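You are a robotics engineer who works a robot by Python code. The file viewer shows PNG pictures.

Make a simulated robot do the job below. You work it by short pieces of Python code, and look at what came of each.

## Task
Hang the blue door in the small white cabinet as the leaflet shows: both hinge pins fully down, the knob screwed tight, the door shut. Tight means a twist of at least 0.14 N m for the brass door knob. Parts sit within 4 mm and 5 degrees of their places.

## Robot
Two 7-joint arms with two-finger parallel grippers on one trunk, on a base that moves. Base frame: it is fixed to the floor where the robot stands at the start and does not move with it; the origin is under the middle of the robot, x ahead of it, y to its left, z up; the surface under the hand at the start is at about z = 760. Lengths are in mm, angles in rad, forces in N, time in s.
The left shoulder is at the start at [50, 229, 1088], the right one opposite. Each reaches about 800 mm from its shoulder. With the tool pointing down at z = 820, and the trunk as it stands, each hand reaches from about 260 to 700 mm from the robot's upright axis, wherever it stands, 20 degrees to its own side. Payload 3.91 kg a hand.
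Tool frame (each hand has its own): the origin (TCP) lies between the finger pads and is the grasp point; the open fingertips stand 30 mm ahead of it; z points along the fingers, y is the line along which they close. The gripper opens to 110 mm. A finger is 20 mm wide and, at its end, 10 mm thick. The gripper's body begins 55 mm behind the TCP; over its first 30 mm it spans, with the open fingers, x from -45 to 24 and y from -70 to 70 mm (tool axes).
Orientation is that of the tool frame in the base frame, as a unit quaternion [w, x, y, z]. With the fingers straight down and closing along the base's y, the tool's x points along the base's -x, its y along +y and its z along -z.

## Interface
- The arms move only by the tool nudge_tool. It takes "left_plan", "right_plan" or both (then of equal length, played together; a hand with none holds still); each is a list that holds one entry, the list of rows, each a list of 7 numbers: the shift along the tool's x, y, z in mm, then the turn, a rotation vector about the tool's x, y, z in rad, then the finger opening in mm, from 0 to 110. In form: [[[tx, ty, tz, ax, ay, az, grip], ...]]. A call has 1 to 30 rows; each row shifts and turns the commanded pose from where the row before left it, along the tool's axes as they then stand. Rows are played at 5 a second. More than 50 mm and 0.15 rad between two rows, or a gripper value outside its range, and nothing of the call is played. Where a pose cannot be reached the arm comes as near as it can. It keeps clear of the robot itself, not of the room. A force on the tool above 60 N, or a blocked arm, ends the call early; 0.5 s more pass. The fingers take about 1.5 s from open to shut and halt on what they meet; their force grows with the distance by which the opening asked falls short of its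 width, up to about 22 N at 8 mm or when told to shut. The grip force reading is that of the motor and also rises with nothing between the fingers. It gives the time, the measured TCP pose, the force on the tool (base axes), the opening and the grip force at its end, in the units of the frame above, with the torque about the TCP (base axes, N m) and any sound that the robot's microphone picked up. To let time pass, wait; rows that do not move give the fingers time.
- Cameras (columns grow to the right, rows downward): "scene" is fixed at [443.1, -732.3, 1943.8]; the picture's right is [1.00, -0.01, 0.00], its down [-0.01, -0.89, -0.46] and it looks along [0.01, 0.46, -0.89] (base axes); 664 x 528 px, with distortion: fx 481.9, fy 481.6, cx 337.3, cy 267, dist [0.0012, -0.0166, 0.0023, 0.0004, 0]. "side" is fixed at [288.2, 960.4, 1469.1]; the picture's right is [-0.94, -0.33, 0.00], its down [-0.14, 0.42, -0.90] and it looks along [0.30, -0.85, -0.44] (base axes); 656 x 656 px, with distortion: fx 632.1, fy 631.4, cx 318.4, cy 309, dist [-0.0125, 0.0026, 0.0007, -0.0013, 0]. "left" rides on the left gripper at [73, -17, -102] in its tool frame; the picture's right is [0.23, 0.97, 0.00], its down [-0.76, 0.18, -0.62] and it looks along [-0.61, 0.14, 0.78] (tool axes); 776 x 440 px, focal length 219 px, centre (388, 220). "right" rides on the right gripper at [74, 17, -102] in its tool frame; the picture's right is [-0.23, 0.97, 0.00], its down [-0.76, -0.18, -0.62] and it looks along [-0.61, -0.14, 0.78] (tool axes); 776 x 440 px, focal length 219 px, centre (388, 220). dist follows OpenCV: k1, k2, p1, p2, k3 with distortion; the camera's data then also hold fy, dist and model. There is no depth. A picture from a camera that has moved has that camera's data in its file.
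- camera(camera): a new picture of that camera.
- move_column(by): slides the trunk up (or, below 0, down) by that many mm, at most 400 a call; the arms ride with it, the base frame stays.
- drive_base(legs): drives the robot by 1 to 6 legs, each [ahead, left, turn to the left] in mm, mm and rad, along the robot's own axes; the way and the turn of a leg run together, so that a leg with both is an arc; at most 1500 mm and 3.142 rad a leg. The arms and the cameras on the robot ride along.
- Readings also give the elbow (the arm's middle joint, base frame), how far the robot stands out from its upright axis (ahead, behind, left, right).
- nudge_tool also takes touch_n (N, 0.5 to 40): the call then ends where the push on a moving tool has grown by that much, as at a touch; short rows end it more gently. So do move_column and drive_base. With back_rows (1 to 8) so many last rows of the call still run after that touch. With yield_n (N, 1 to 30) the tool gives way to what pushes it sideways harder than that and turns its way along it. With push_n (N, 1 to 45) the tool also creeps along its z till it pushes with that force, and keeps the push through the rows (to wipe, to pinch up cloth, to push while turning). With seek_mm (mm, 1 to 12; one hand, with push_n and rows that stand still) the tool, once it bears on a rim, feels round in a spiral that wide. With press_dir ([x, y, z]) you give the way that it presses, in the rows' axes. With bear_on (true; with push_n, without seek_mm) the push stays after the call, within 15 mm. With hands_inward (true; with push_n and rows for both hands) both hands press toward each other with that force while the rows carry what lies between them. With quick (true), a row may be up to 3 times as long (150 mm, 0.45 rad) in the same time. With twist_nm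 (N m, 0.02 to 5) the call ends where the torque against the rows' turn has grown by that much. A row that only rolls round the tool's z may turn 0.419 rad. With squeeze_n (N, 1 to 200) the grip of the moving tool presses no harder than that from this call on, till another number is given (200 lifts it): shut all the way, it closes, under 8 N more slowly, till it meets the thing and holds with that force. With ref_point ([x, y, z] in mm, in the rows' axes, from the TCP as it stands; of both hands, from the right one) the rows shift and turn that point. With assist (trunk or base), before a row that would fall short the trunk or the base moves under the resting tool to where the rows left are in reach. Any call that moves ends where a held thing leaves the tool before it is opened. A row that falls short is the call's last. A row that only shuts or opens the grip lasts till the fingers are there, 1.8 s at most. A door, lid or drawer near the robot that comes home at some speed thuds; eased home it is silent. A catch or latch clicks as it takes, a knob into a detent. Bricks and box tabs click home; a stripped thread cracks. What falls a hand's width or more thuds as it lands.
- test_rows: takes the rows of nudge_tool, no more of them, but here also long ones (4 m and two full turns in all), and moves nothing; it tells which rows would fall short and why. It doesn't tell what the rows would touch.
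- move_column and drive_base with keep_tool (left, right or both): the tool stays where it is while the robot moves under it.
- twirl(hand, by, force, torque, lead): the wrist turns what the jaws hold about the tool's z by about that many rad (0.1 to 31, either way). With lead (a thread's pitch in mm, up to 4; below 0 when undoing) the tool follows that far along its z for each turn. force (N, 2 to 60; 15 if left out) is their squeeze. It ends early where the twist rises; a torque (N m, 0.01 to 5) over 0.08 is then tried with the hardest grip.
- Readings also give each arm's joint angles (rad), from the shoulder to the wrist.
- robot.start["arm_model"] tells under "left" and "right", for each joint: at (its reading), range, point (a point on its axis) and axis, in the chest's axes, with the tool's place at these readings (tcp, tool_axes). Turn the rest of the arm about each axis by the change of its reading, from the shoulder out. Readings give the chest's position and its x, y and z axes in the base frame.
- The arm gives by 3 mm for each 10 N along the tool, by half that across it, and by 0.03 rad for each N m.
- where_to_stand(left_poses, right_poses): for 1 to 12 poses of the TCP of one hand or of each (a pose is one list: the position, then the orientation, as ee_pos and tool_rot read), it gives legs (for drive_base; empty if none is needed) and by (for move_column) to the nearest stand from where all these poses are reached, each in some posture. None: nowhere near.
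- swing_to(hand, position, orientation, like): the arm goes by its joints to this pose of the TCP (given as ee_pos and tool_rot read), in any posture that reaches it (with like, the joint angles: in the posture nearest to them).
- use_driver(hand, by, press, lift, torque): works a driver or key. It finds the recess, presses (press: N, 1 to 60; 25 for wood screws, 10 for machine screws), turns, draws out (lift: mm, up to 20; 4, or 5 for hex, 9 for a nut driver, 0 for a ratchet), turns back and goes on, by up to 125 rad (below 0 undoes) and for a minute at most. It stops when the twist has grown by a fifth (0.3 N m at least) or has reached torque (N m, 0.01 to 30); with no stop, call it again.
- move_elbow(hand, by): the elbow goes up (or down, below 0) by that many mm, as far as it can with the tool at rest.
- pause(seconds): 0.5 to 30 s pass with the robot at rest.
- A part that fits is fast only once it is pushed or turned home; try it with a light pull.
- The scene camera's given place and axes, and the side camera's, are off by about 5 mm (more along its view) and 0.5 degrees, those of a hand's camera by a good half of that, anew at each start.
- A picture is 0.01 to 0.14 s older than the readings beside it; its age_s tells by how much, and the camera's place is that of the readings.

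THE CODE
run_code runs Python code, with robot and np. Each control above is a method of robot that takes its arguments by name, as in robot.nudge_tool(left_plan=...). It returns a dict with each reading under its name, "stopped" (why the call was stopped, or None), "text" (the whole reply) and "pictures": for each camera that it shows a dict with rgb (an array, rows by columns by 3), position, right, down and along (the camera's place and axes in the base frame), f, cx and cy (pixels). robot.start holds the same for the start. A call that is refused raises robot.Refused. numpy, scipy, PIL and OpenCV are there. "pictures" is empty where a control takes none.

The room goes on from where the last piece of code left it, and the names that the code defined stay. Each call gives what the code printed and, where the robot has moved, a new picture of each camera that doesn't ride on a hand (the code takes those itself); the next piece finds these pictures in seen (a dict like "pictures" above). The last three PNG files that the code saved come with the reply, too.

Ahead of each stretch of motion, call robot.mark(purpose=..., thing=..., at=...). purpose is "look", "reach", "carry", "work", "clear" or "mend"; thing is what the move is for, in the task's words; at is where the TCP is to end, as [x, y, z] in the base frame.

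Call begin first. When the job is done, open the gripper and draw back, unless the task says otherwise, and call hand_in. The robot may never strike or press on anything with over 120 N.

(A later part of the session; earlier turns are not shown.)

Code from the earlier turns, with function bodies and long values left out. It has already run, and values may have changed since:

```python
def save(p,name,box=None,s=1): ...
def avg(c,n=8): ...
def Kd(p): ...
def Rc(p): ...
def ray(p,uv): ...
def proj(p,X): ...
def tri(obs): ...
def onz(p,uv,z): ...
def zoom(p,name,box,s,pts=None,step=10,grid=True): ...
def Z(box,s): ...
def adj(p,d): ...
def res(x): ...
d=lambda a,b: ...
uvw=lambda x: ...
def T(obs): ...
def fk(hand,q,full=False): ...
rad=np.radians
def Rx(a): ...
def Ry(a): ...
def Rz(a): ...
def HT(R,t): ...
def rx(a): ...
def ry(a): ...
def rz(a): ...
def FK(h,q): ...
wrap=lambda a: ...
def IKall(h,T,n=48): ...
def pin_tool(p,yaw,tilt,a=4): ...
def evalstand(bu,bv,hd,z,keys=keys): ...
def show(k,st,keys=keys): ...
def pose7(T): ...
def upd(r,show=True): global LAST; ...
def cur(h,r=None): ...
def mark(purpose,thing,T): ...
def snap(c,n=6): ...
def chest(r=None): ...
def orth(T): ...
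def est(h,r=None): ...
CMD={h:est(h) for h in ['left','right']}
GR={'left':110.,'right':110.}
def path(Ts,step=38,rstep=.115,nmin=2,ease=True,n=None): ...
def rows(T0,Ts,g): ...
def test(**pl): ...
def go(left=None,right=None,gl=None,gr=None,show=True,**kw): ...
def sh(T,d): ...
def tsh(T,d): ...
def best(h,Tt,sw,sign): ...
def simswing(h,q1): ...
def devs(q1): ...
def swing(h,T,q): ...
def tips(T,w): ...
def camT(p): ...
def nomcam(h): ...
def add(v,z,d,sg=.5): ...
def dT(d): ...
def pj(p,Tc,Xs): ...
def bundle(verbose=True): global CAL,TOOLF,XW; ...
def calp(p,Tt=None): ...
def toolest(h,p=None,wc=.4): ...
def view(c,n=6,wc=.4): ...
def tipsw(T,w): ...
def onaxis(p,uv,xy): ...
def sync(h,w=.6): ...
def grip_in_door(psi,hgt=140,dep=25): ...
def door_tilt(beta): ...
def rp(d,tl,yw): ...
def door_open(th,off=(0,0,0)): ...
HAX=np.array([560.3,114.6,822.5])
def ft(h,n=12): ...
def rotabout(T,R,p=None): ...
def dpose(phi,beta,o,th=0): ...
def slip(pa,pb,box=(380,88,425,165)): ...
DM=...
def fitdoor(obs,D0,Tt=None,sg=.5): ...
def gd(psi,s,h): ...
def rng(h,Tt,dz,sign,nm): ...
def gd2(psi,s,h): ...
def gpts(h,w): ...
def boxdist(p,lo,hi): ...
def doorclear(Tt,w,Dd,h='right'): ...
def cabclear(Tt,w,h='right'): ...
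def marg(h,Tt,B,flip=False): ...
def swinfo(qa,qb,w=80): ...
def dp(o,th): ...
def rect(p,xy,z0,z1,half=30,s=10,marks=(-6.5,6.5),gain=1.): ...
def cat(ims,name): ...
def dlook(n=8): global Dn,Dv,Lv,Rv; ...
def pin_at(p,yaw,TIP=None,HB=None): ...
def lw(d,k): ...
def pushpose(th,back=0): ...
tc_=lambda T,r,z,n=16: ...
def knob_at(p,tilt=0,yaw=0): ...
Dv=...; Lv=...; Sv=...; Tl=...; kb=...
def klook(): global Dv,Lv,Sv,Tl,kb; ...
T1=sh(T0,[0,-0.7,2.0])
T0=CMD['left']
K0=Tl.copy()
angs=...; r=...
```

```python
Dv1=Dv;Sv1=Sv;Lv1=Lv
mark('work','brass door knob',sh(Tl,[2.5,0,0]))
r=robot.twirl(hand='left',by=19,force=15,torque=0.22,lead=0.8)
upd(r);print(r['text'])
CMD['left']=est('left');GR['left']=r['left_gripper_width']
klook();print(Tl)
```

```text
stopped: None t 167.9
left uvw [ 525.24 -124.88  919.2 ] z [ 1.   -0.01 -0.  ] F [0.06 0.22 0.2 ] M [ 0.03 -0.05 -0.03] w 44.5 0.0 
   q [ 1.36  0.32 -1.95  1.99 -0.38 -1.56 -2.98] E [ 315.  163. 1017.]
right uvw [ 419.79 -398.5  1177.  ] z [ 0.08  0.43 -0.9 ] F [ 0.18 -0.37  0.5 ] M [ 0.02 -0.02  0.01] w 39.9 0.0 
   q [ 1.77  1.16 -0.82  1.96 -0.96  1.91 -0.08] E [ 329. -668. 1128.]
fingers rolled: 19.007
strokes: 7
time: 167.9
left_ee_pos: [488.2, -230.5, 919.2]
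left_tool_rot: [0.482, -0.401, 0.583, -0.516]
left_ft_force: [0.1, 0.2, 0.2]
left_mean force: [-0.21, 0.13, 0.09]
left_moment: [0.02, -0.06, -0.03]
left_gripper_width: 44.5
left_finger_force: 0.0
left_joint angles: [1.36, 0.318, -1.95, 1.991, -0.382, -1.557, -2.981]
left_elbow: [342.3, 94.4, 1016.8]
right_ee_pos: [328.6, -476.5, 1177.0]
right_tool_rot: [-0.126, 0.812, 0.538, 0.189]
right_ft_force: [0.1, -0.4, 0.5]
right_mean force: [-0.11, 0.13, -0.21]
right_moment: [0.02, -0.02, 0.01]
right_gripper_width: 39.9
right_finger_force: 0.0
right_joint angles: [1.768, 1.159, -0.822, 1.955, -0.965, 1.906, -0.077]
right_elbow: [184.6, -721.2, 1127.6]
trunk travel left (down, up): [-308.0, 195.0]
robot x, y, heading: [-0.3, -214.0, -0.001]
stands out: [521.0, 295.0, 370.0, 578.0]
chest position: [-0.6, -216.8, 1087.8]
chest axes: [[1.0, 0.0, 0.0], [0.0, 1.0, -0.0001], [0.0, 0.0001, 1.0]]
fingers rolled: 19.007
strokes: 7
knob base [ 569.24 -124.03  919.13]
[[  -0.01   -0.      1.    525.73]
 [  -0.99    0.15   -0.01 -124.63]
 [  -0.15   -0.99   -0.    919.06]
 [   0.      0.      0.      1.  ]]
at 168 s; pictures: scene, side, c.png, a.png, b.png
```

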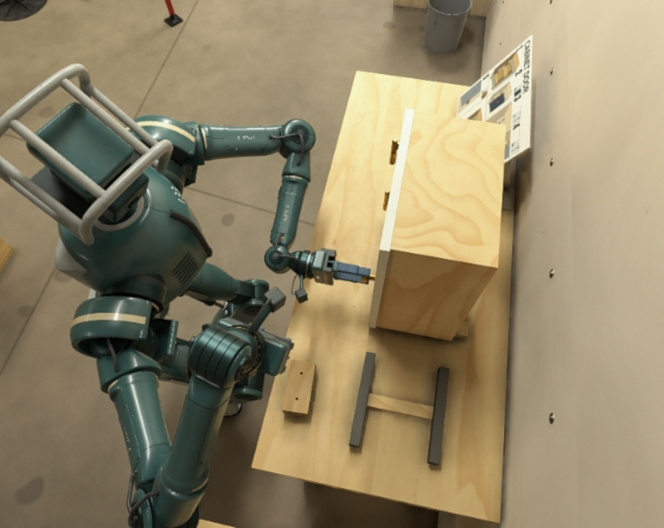

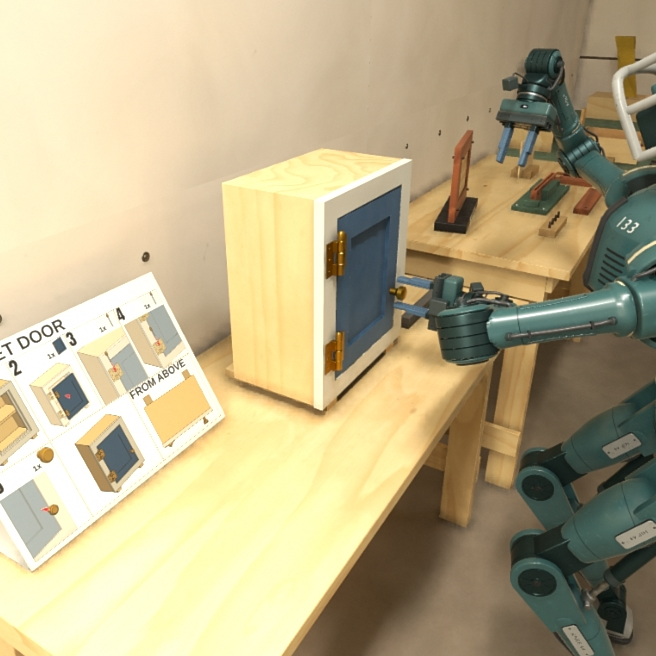

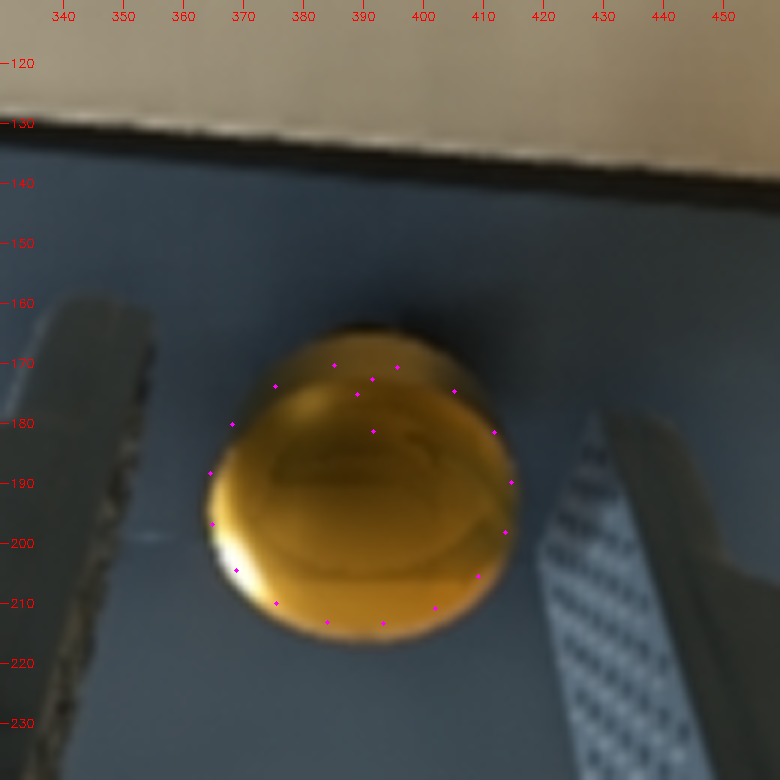

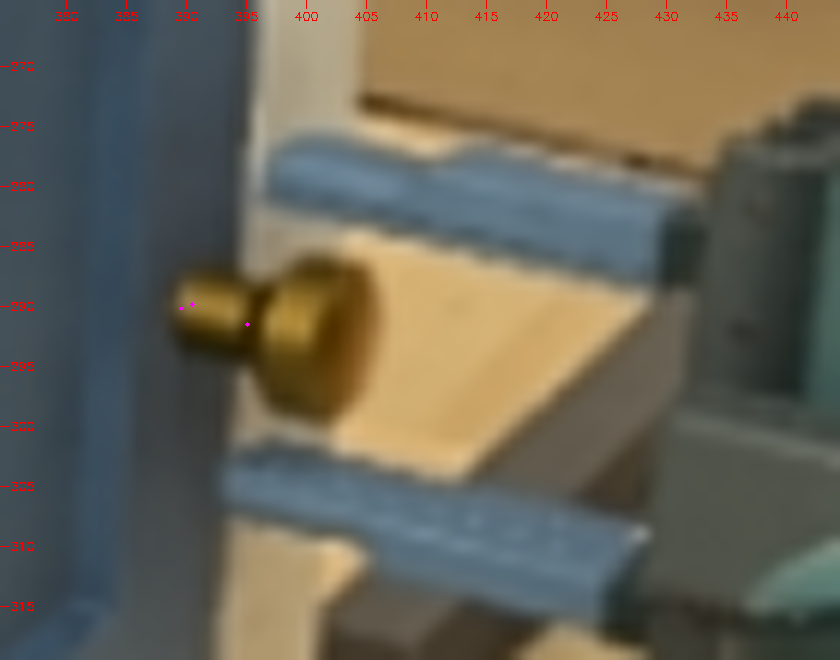

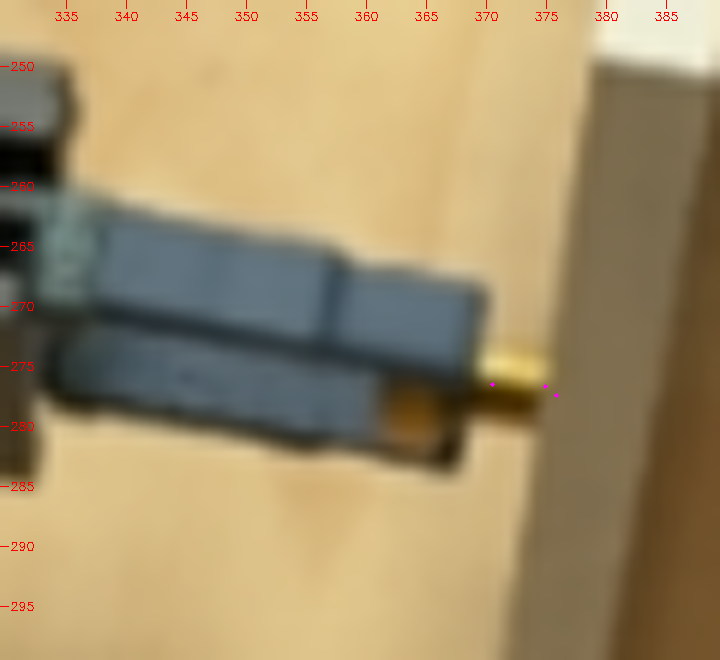

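```python
def prof(p,row0=289.3,x0=386,x1=408):
    import scipy.ndimage as ni
    xs=np.arange(x0,x1,.5);ys=row0+(xs-390)*.236
    im=p['rgb'].astype(float)
    return xs,np.mean([ni.map_coordinates(im[...,0],[ys+d,xs],order=3) for d in (-.5,0,.5)],0)
xs,a=prof(Dv1);_,b=prof(Dv)
for x,i,j in zip(xs,a,b):print(x,round(i),round(j))
m=(xs>=388)&(xs<=403)
for s in np.arange(-.2,1.3,.1):
    bb=np.interp(xs-s,xs,b);print(round(s,1),round(np.corrcoef(a[m],bb[m])[0,1],3),end='; ')
zoom(Dv1,'a.png',(380,275,420,305),20,step=5);zoom(Dv,'b.png',(380,275,420,305),20,step=5)
from PIL import Image
Image.fromarray(np.clip(Lv['rgb'],0,255).astype('uint8')).save('c.png')
```

```text
386.0 57 60
386.5 56 59
387.0 56 58
387.5 56 58
388.0 57 60
388.5 59 63
389.0 66 77
389.5 82 106
390.0 106 133
390.5 131 145
391.0 148 147
391.5 154 148
392.0 154 150
392.5 154 150
393.0 154 151
393.5 155 152
394.0 156 148
394.5 158 130
395.0 148 101
395.5 118 74
396.0 84 71
396.5 71 103
397.0 88 145
397.5 129 166
398.0 164 169
398.5 173 168
399.0 169 169
399.5 168 171
400.0 168 164
400.5 164 140
401.0 147 110
401.5 115 89
402.0 84 81
402.5 69 84
403.0 69 92
403.5 77 103
404.0 88 116
404.5 101 128
405.0 113 143
405.5 127 160
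406.0 146 180
406.5 171 197
407.0 195 209
407.5 208 213
-0.2 0.721; -0.1 0.775; 0.0 0.82; 0.1 0.869; 0.2 0.91; 0.3 0.943; 0.4 0.966; 0.5 0.98; 0.6 0.987; 0.7 0.985; 0.8 0.976; 0.9 0.958; 1.0 0.933; 1.1 0.902; 1.2 0.863;
at 168 s; pictures: a.png, b.png, c.png
```

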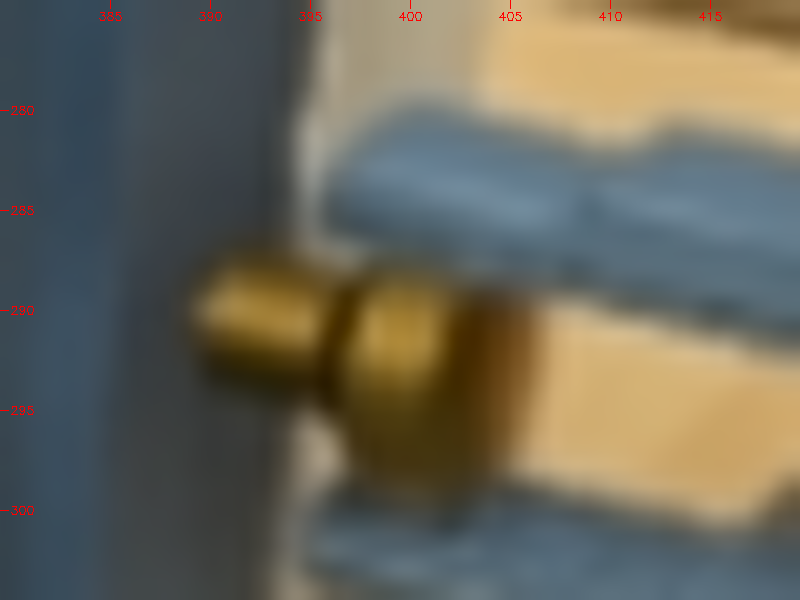

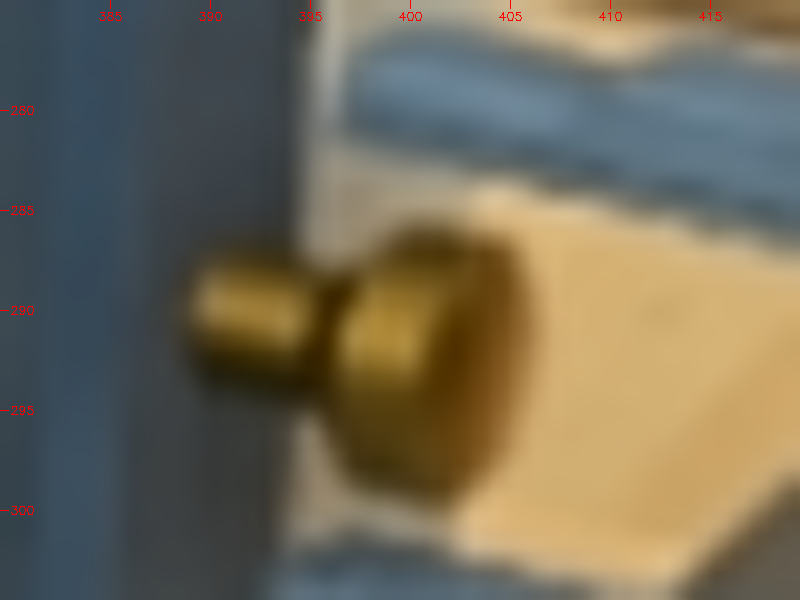

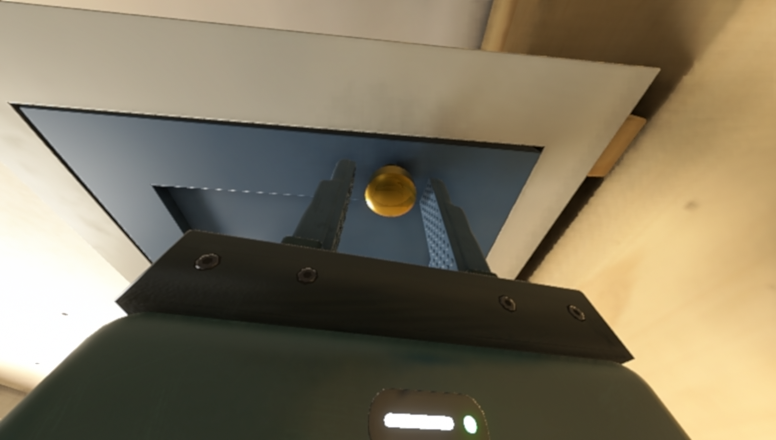

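```python
Dv2=Dv;Sv2=Sv;Lv2=Lv
mark('work','brass door knob',sh(Tl,[1.5,0,0]))
r=robot.twirl(hand='left',by=19,force=15,torque=0.22,lead=0.7)
upd(r)
CMD['left']=est('left');GR['left']=r['left_gripper_width']
klook();print(Tl)
_,c=prof(Dv)
for s in np.arange(-.2,1.3,.1):
    bb=np.interp(xs-s,xs,c);print(round(s,1),round(np.corrcoef(b[m],bb[m])[0,1],3),end='; ')
```

```text
stopped: the twist at the wrist rose to the torque asked for t 180.8
left uvw [ 525.85 -124.85  918.  ] z [ 1.   -0.    0.01] F [-0.87  0.23  0.5 ] M [0.04 0.03 0.01] w 45.1 0.1 
   q [ 0.82  0.37 -1.41  1.99 -0.66 -1.29 -1.67] E [242. 161. 887.]
right uvw [ 419.79 -398.5  1177.  ] z [ 0.08  0.43 -0.9 ] F [ 0.   0.  -0.6] M [-0.02 -0.   -0.02] w 39.9 0.1 
   q [ 1.77  1.16 -0.82  1.96 -0.96  1.91 -0.08] E [ 329. -668. 1128.]
fingers rolled: 1.292
strokes: 3
stopped: the twist at the wrist rose to the torque asked for
knob base [ 569.36 -124.58  917.56]
[[  -0.01   -0.      1.    525.85]
 [   0.04   -1.     -0.   -124.35]
 [   1.      0.04    0.01  918.27]
 [   0.      0.      0.      1.  ]]
-0.2 0.951; -0.1 0.944; 0.0 0.93; 0.1 0.91; 0.2 0.881; 0.3 0.845; 0.4 0.803; 0.5 0.755; 0.6 0.714; 0.7 0.666; 0.8 0.613; 0.9 0.554; 1.0 0.493; 1.1 0.449; 1.2 0.401;
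at 181 s; pictures: scene, side, c.png, a.png, b.png
```

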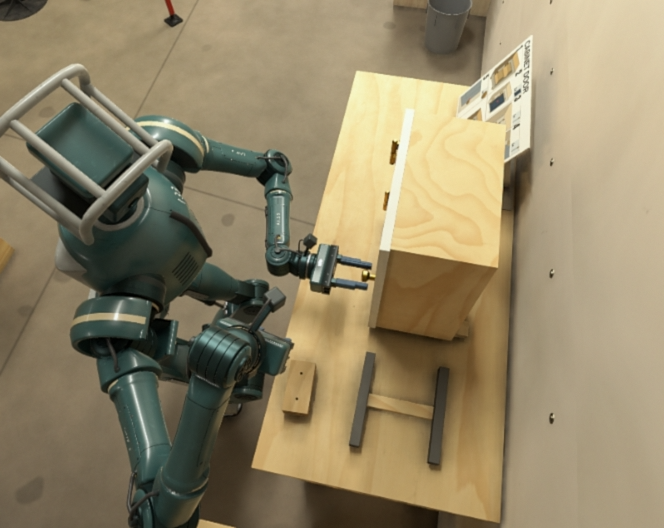

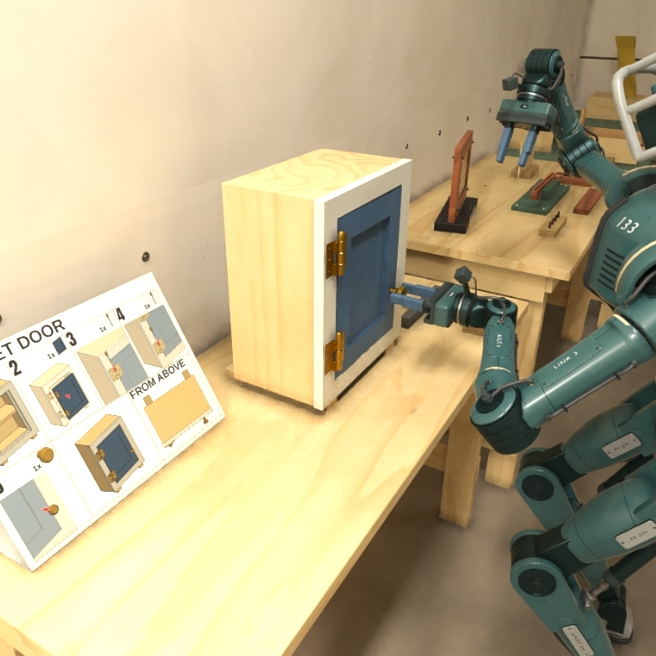

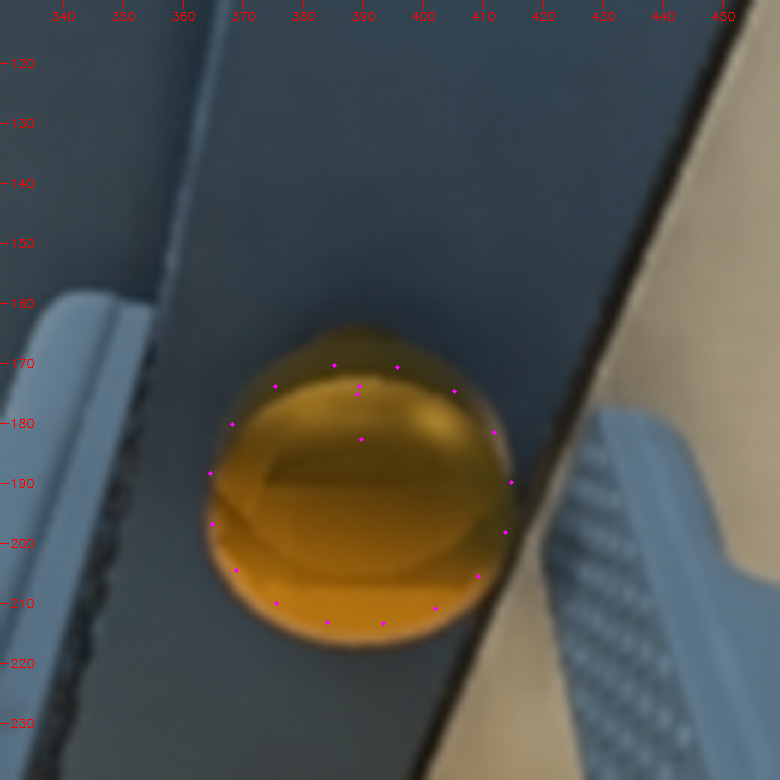

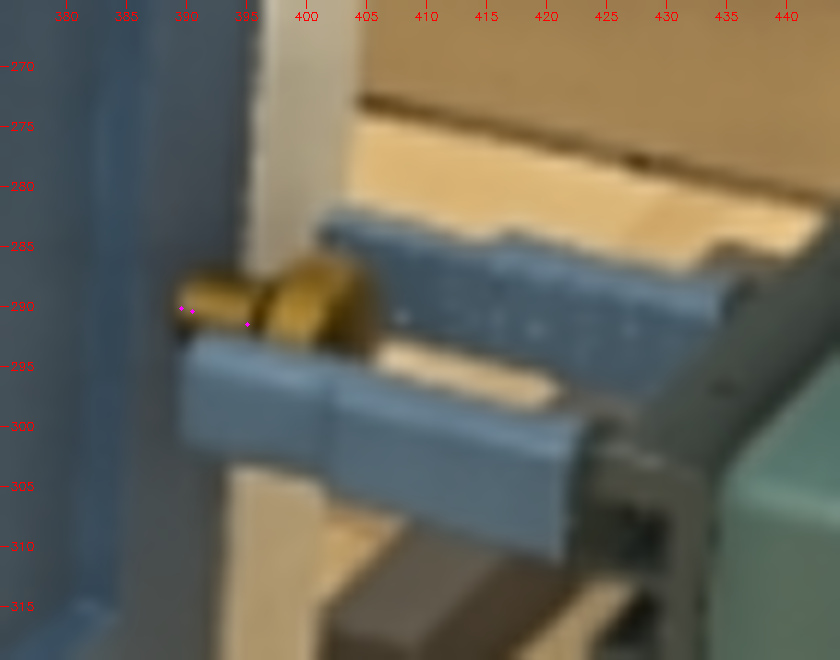

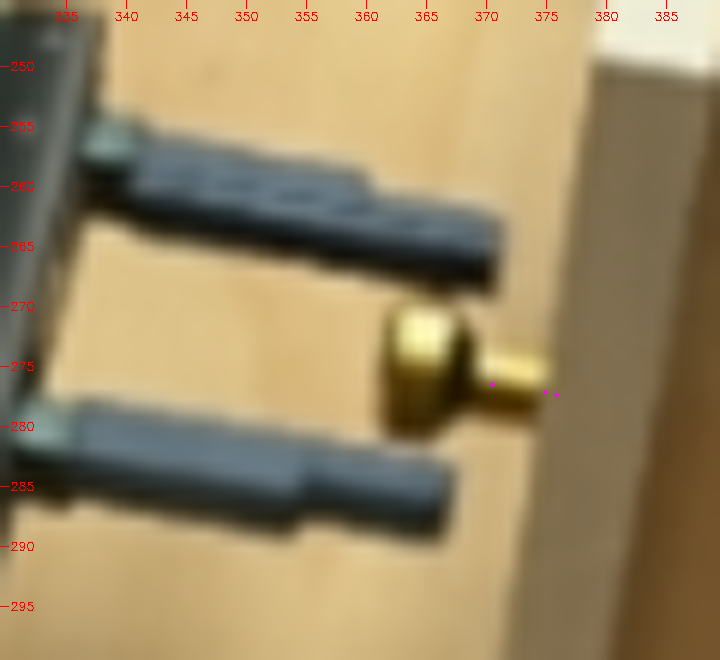

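```python
import scipy.ndimage as ni
def shift_est(A,B,box):
    x0,y0,x1,y1=box
    a=A['rgb'].astype(float).mean(2);b=B['rgb'].astype(float).mean(2)
    yy,xx=np.mgrid[y0:y1,x0:x1].astype(float);best=[]
    for dx in np.arange(-1,1.51,.05):
        bb=ni.map_coordinates(b,[yy,xx+dx],order=3)
        best.append((np.corrcoef(a[y0:y1,x0:x1].ravel(),bb.ravel())[0,1],dx))
    return np.round(max(best),3)
for nm,box in [('door edge',(392,200,402,270)),('panel',(378,225,392,280)),('frame',(402,180,414,240))]:
    print(nm,shift_est(Dv1,Dv2,box),shift_est(Dv1,Dv,box))
zoom(Dv1,'a.png',(310,170,420,400),4,step=20);zoom(Dv,'b.png',(310,170,420,400),4,step=20)
cat([np.array(Image.open('a.png').convert('RGB')),np.array(Image.open('b.png').convert('RGB'))],'a.png') if False else None
Image.fromarray(np.clip(Lv['rgb'],0,255).astype('uint8')).resize((1552,880),Image.LANCZOS).save('c.png')
print(DM)
```

```text
door edge [0.99 0.4 ] [0.98 0.75]
panel [0.92 0.5 ] [0.91 0.7 ]
frame [1. 0.] [1. 0.]
{'DBL': [11.2, -8.4, 0], 'DBLb': [29.2, -8.4, 0], 'DBR': [11.2, -261.4, 0], 'DBRb': [29.2, -261.4, 0], 'DTL': [11.2, -8.4, 313], 'DTLb': [29.2, -8.4, 313], 'DTR': [11.2, -261.4, 313], 'DTRb': [29.2, -261.4, 313], 'pBL': [11.2, -55.2, 46.7], 'pBR': [11.2, -214.6, 46.7], 'pTL': [11.2, -55.2, 266], 'pTR': [11.2, -214.6, 266], 'stud': [-1.4, -238.8, 96.2], 'stud0': [11.2, -238.8, 96.2], 'K2lo': [0, 0, 52.5], 'K1lo': [0, 0, 241.5]}
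at 181 s; pictures: a.png, b.png, c.png
```

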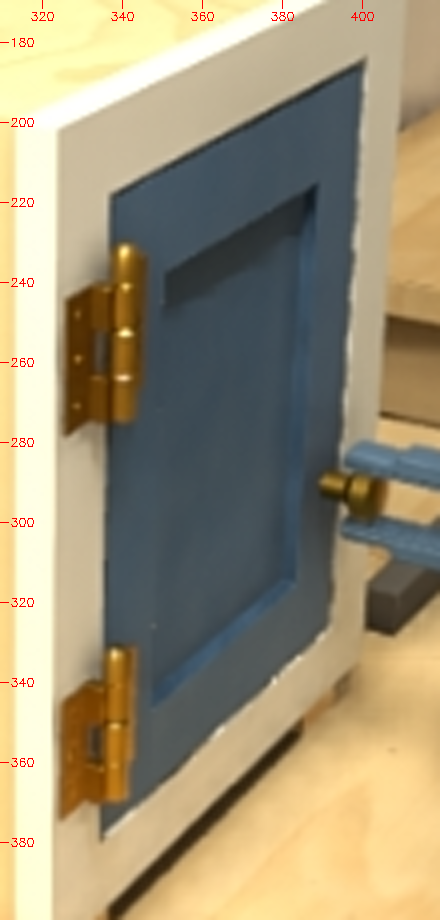

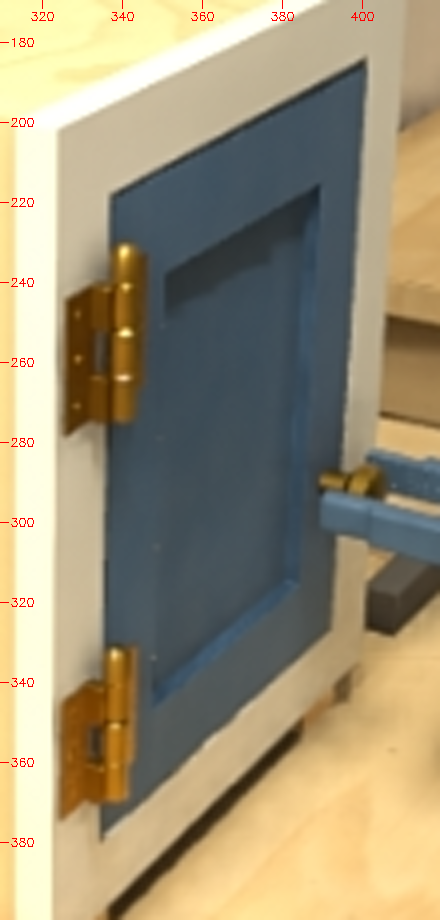

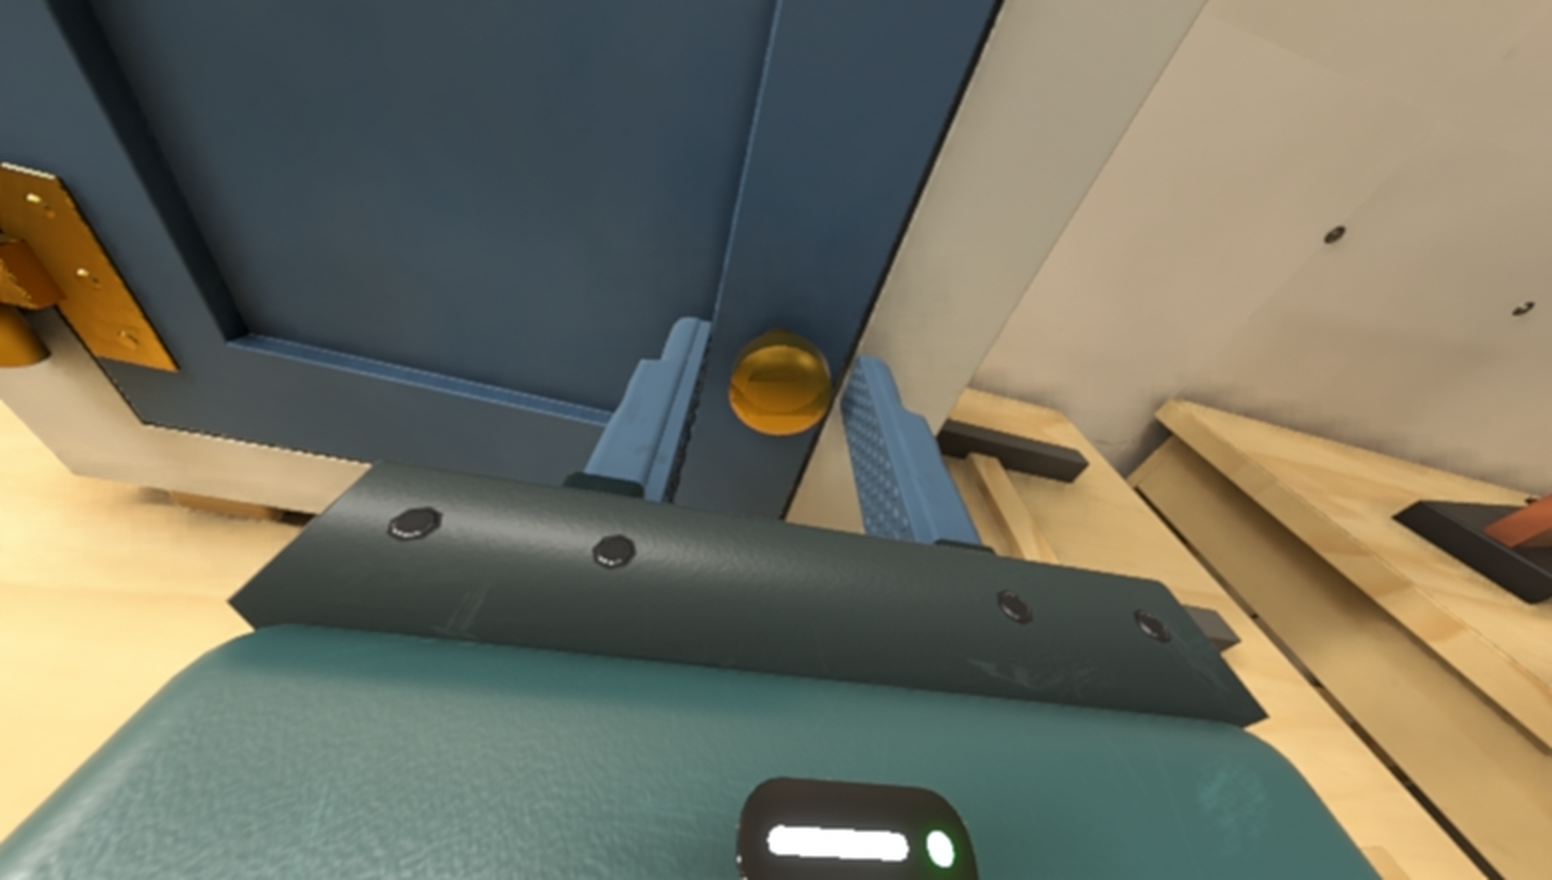

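```python
CMD['left']=Tl.copy();T0=CMD['left']
mark('work','blue door',sh(T0,[2.5,0,0]))
Ts=[T0]+[sh(T0,[d,0,0]) for d in np.arange(.8,6.5,.8)]
r=go(left=Ts,gl=0,touch_n=7)
Dv3=Dv
klook()
for nm,box in [('door edge',(392,200,402,270)),('panel',(378,225,392,280)),('frame',(402,180,414,240))]:
    print(nm,shift_est(Dv1,Dv,box))
```

```text
stopped: stopped in row 9 (left hand): the force on the tool changed by as much as was asked; the commanded pose now lies on the row's line, as far along as the tool got t 183.6
left uvw [ 528.04 -124.59  918.6 ] z [ 1.   -0.    0.01] F [-0.74 -0.36  0.2 ] M [0.01 0.   0.14] w 28.8 21.8 
   q [ 0.82  0.37 -1.41  1.98 -0.66 -1.29 -1.67] E [241. 157. 887.]
right uvw [ 419.72 -398.62 1177.  ] z [ 0.08  0.43 -0.9 ] F [ 0.02 -0.1   0.3 ] M [-0.01  0.01  0.  ] w 39.9 0.0 
   q [ 1.77  1.16 -0.82  1.96 -0.96  1.91 -0.08] E [ 329. -668. 1128.]
left joints allow a turn about the tool's z of: [2.443, -2.618]
stopped in row 9 (left hand): the force on the tool changed by as much as was asked; the commanded pose now lies on the row's line, as far along as the tool got
left meas-cmd [-4.42 -0.55  0.04] [-0.13 -0.03  0.05]
knob base [ 571.43 -124.52  917.38]
door edge [1. 0.]
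panel [0.99 0.05]
frame [1. 0.]
at 184 s; pictures: scene, side, c.png, a.png, b.png
```

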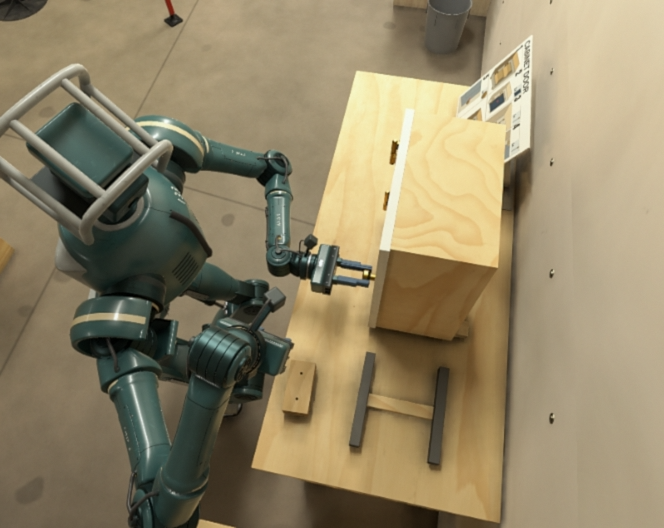

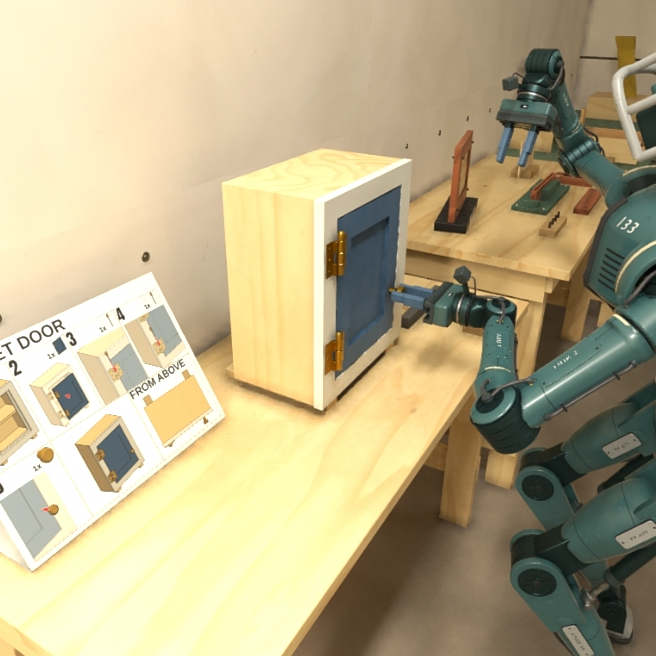

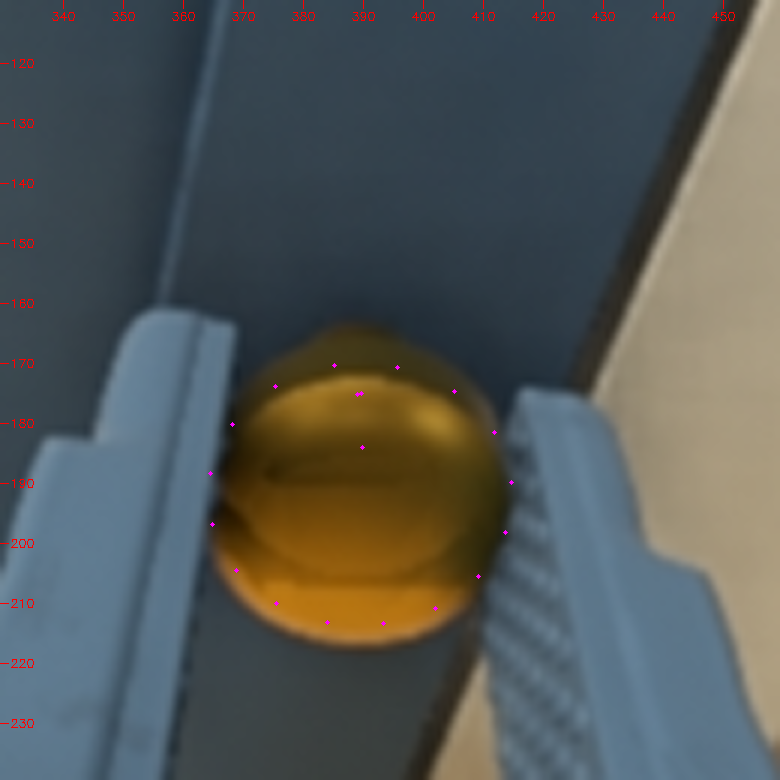

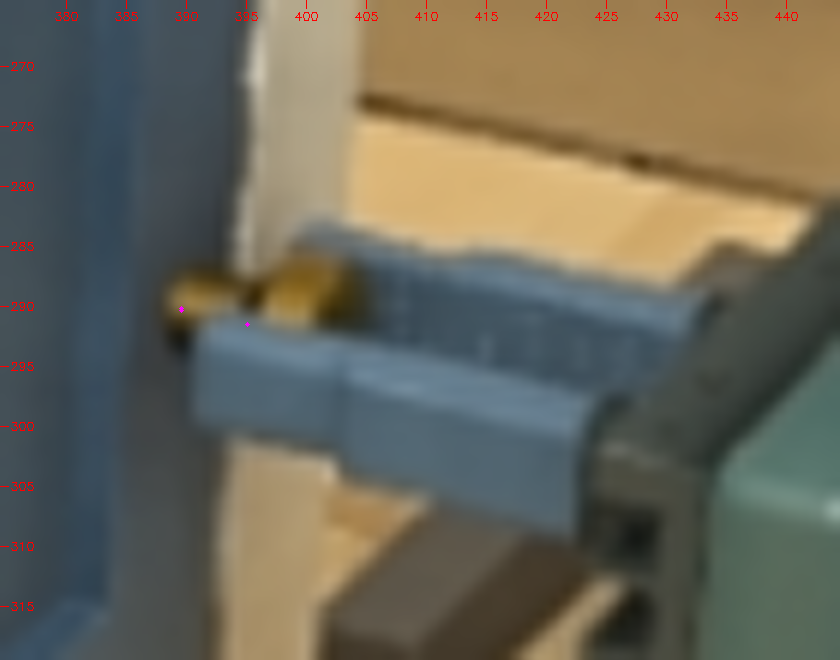

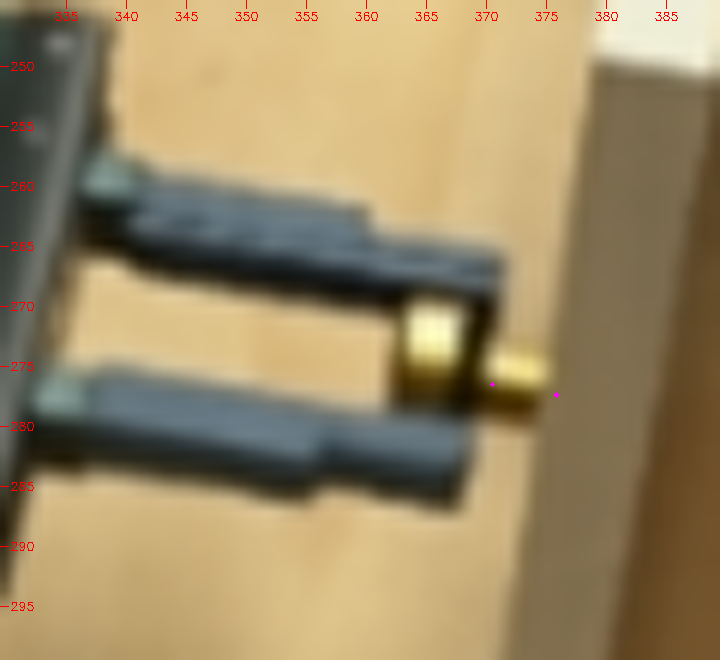

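```python
CMD['left']=Tl.copy();T0=CMD['left']
Ta=sh(T0,[-35,0,0]);Tb=sh(T0,[-85,25,0]);Tb=rotabout(Tb,Rz(rad(-12)),Tb[:3,3])
Ts=[T0]+path([T0,Ta,Tb],step=20)
print(len(Ts));print(test(left=Ts))
```

```text
8
every row is in reach
{'stopped': None, 'text': 'every row is in reach', 'every row is in reach': '', 'pictures': {}}
at 184 s; pictures: scene, side
```

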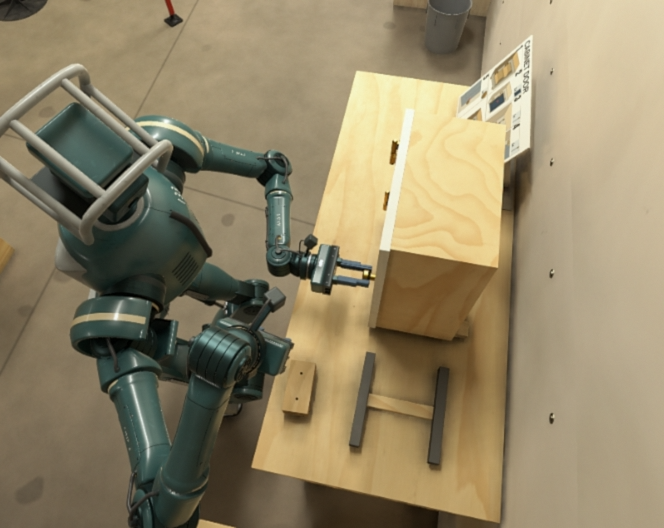

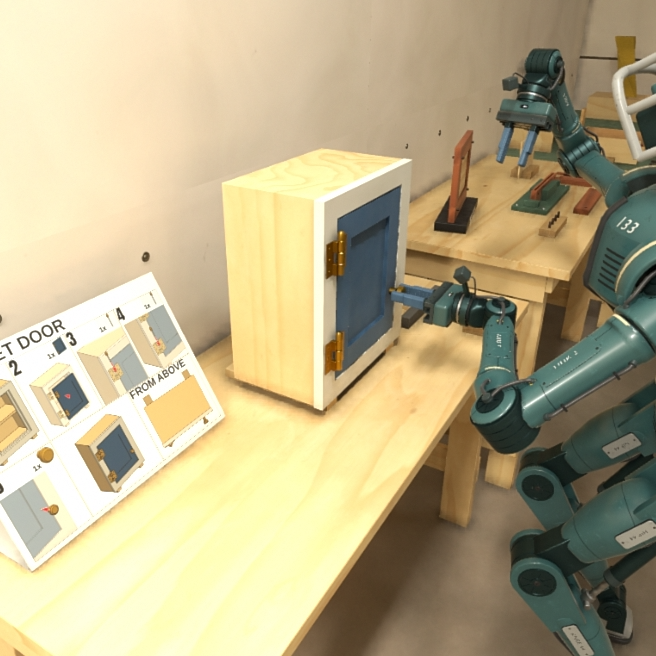

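```python
mark('clear','brass door knob',Tb)
r=go(left=Ts,gl=[46]+[60]*(len(Ts)-1))
Lv=view('left',wc=.1);Dv=view('side',10);Sv=view('scene',10);Rv=view('right')
for nm,box in [('door edge',(392,200,402,270)),('panel',(378,225,392,280)),('frame',(402,180,414,240))]:
    print(nm,shift_est(Dv1,Dv,box))
zoom(Dv,'a.png',(300,170,450,400),5,step=20)
Image.fromarray(np.vstack([np.clip(p['rgb'],0,255).astype('uint8') for p in (Lv,Rv)])).resize((1164,1320),Image.LANCZOS).save('b.png')
cat([rect(Dv,HAX[:2],1030,1140,25,7),rect(Dv,HAX[:2],840,950,25,7),rect(Lv,HAX[:2],840,950,25,7),rect(Rv,HAX[:2],1030,1140,25,7)],'c.png')
```

```text
stopped: None t 185.8
left uvw [ 443.41 -101.24  917.7 ] z [ 0.98 -0.22  0.01] F [ 0.54  0.83 -0.1 ] M [0.01 0.   0.03] w 59.7 0.0 
   q [ 0.76  0.67 -1.49  2.31 -0.72 -1.16 -1.63] E [183. 231. 902.]
right uvw [ 419.84 -398.7  1176.9 ] z [ 0.08  0.43 -0.9 ] F [-0.68 -0.14  0.6 ] M [0.03 0.06 0.01] w 39.9 0.1 
   q [ 1.77  1.16 -0.82  1.96 -0.96  1.91 -0.08] E [ 329. -668. 1128.]
left joints allow a turn about the tool's z of: [2.269, -3.665]
left meas-cmd [ 0.25 -1.87 -0.33] [ 0.03  0.07 -0.29]
door edge [1. 0.]
panel [0.98 0.05]
frame [1. 0.]
at 186 s; pictures: scene, side, a.png, b.png, c.png
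```

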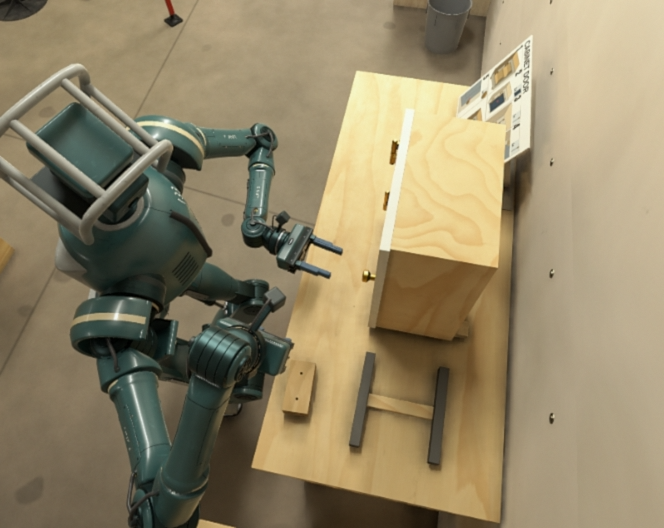

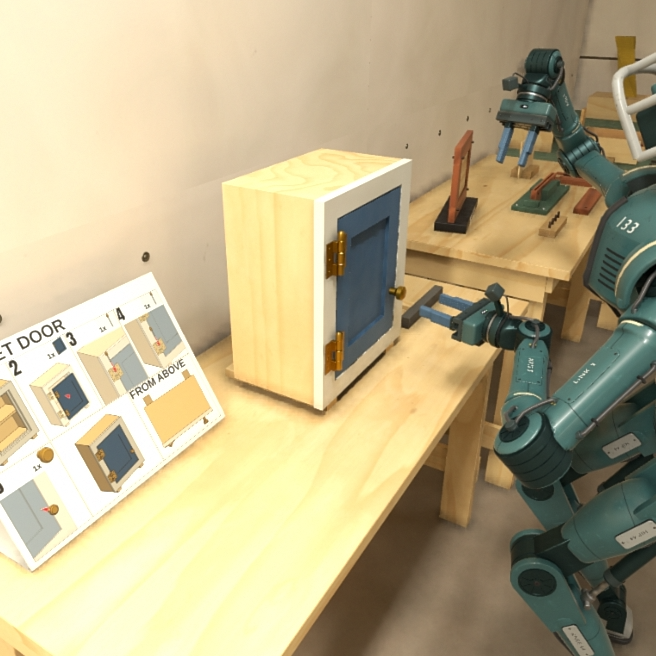

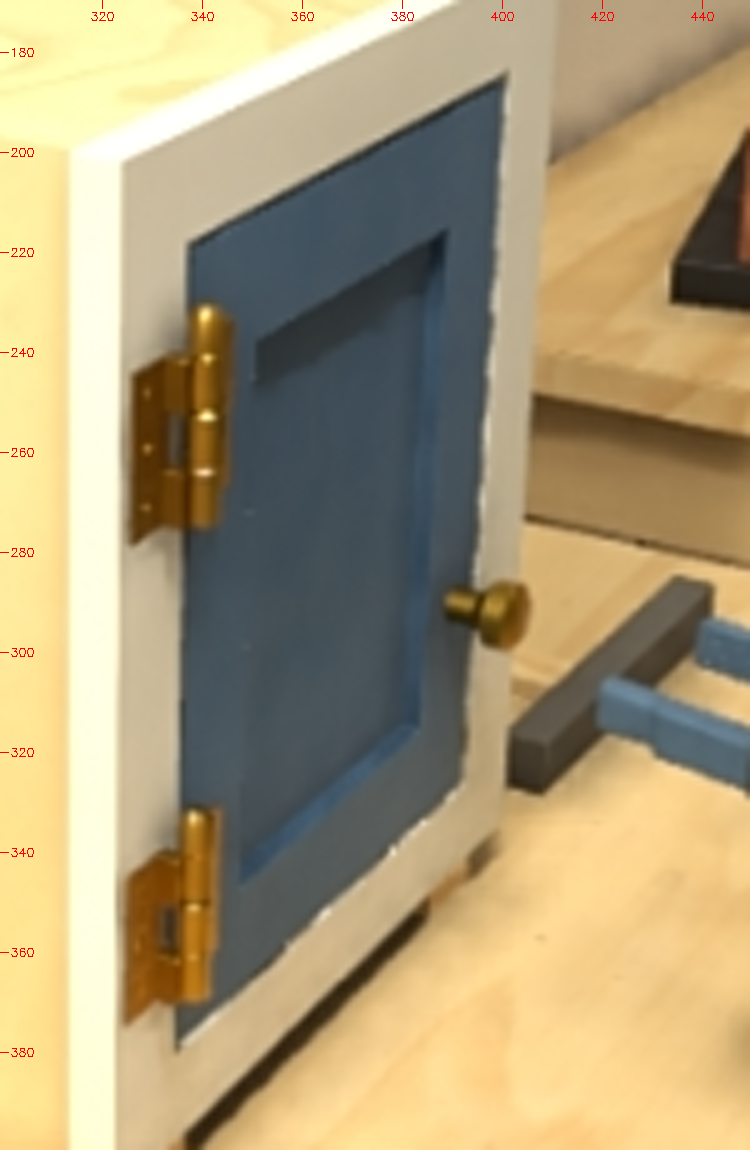

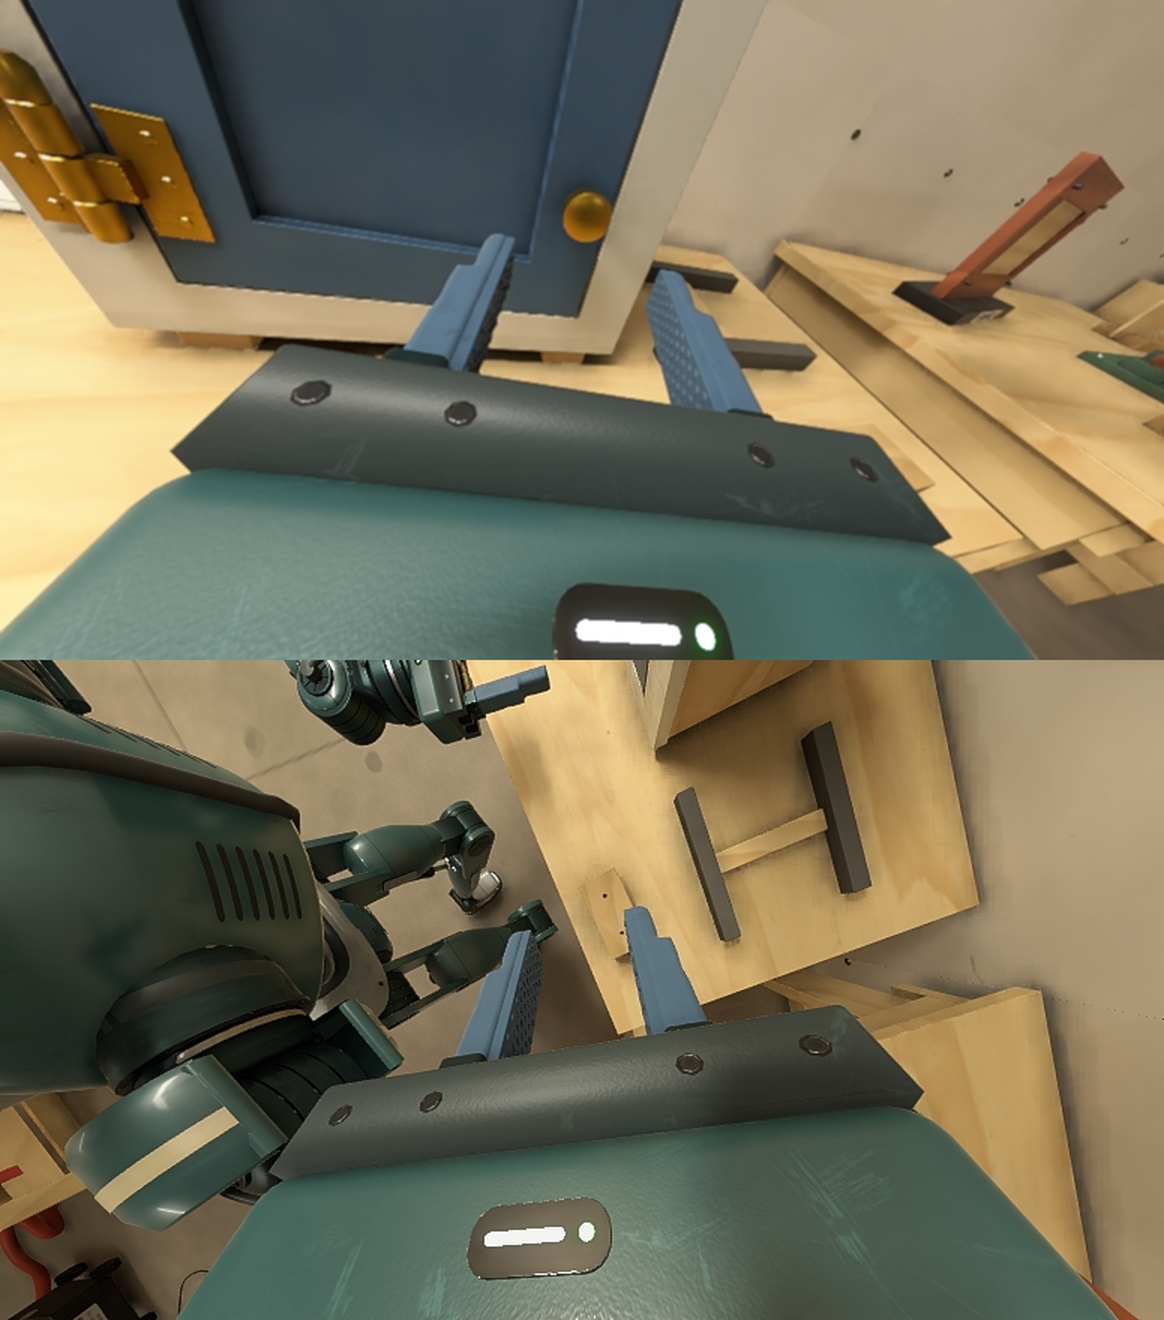

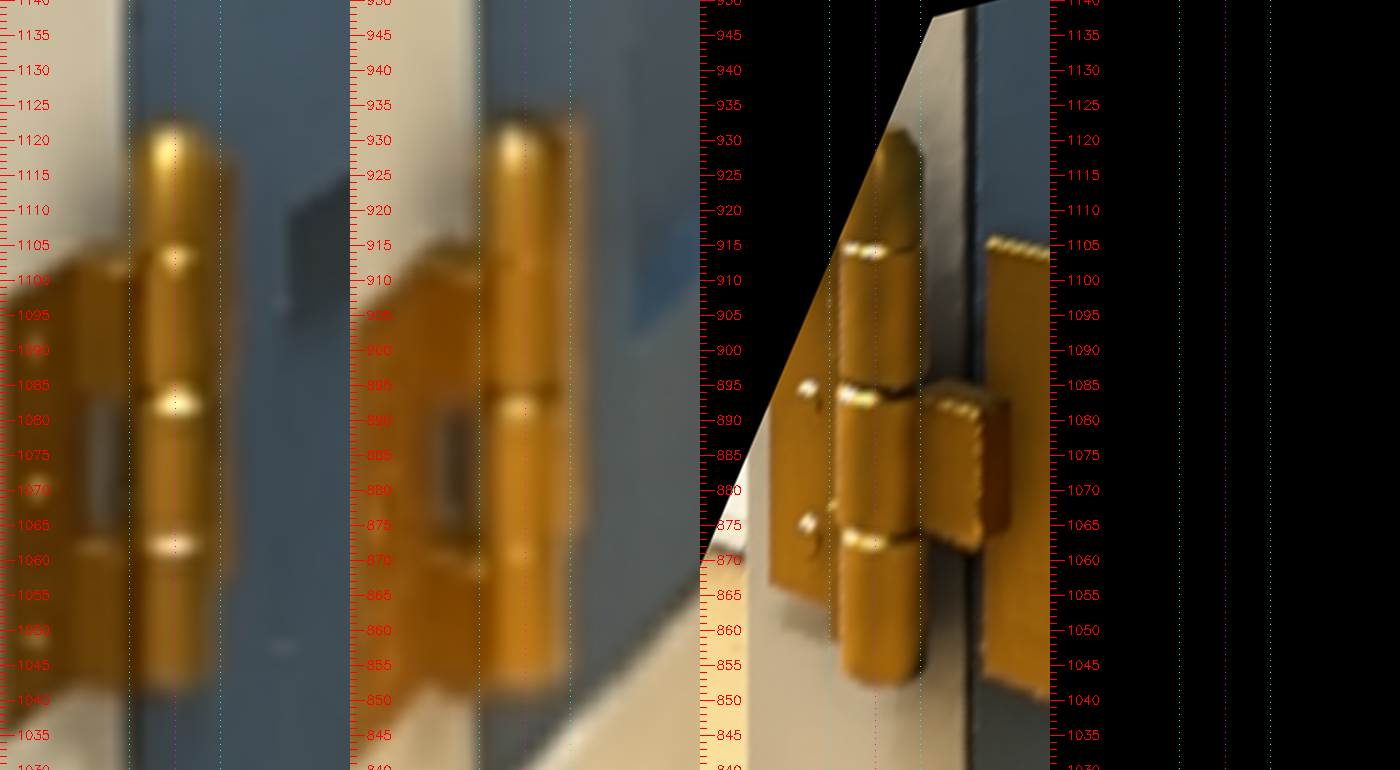

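Request:
hand_in()

```text
Handed in.
```

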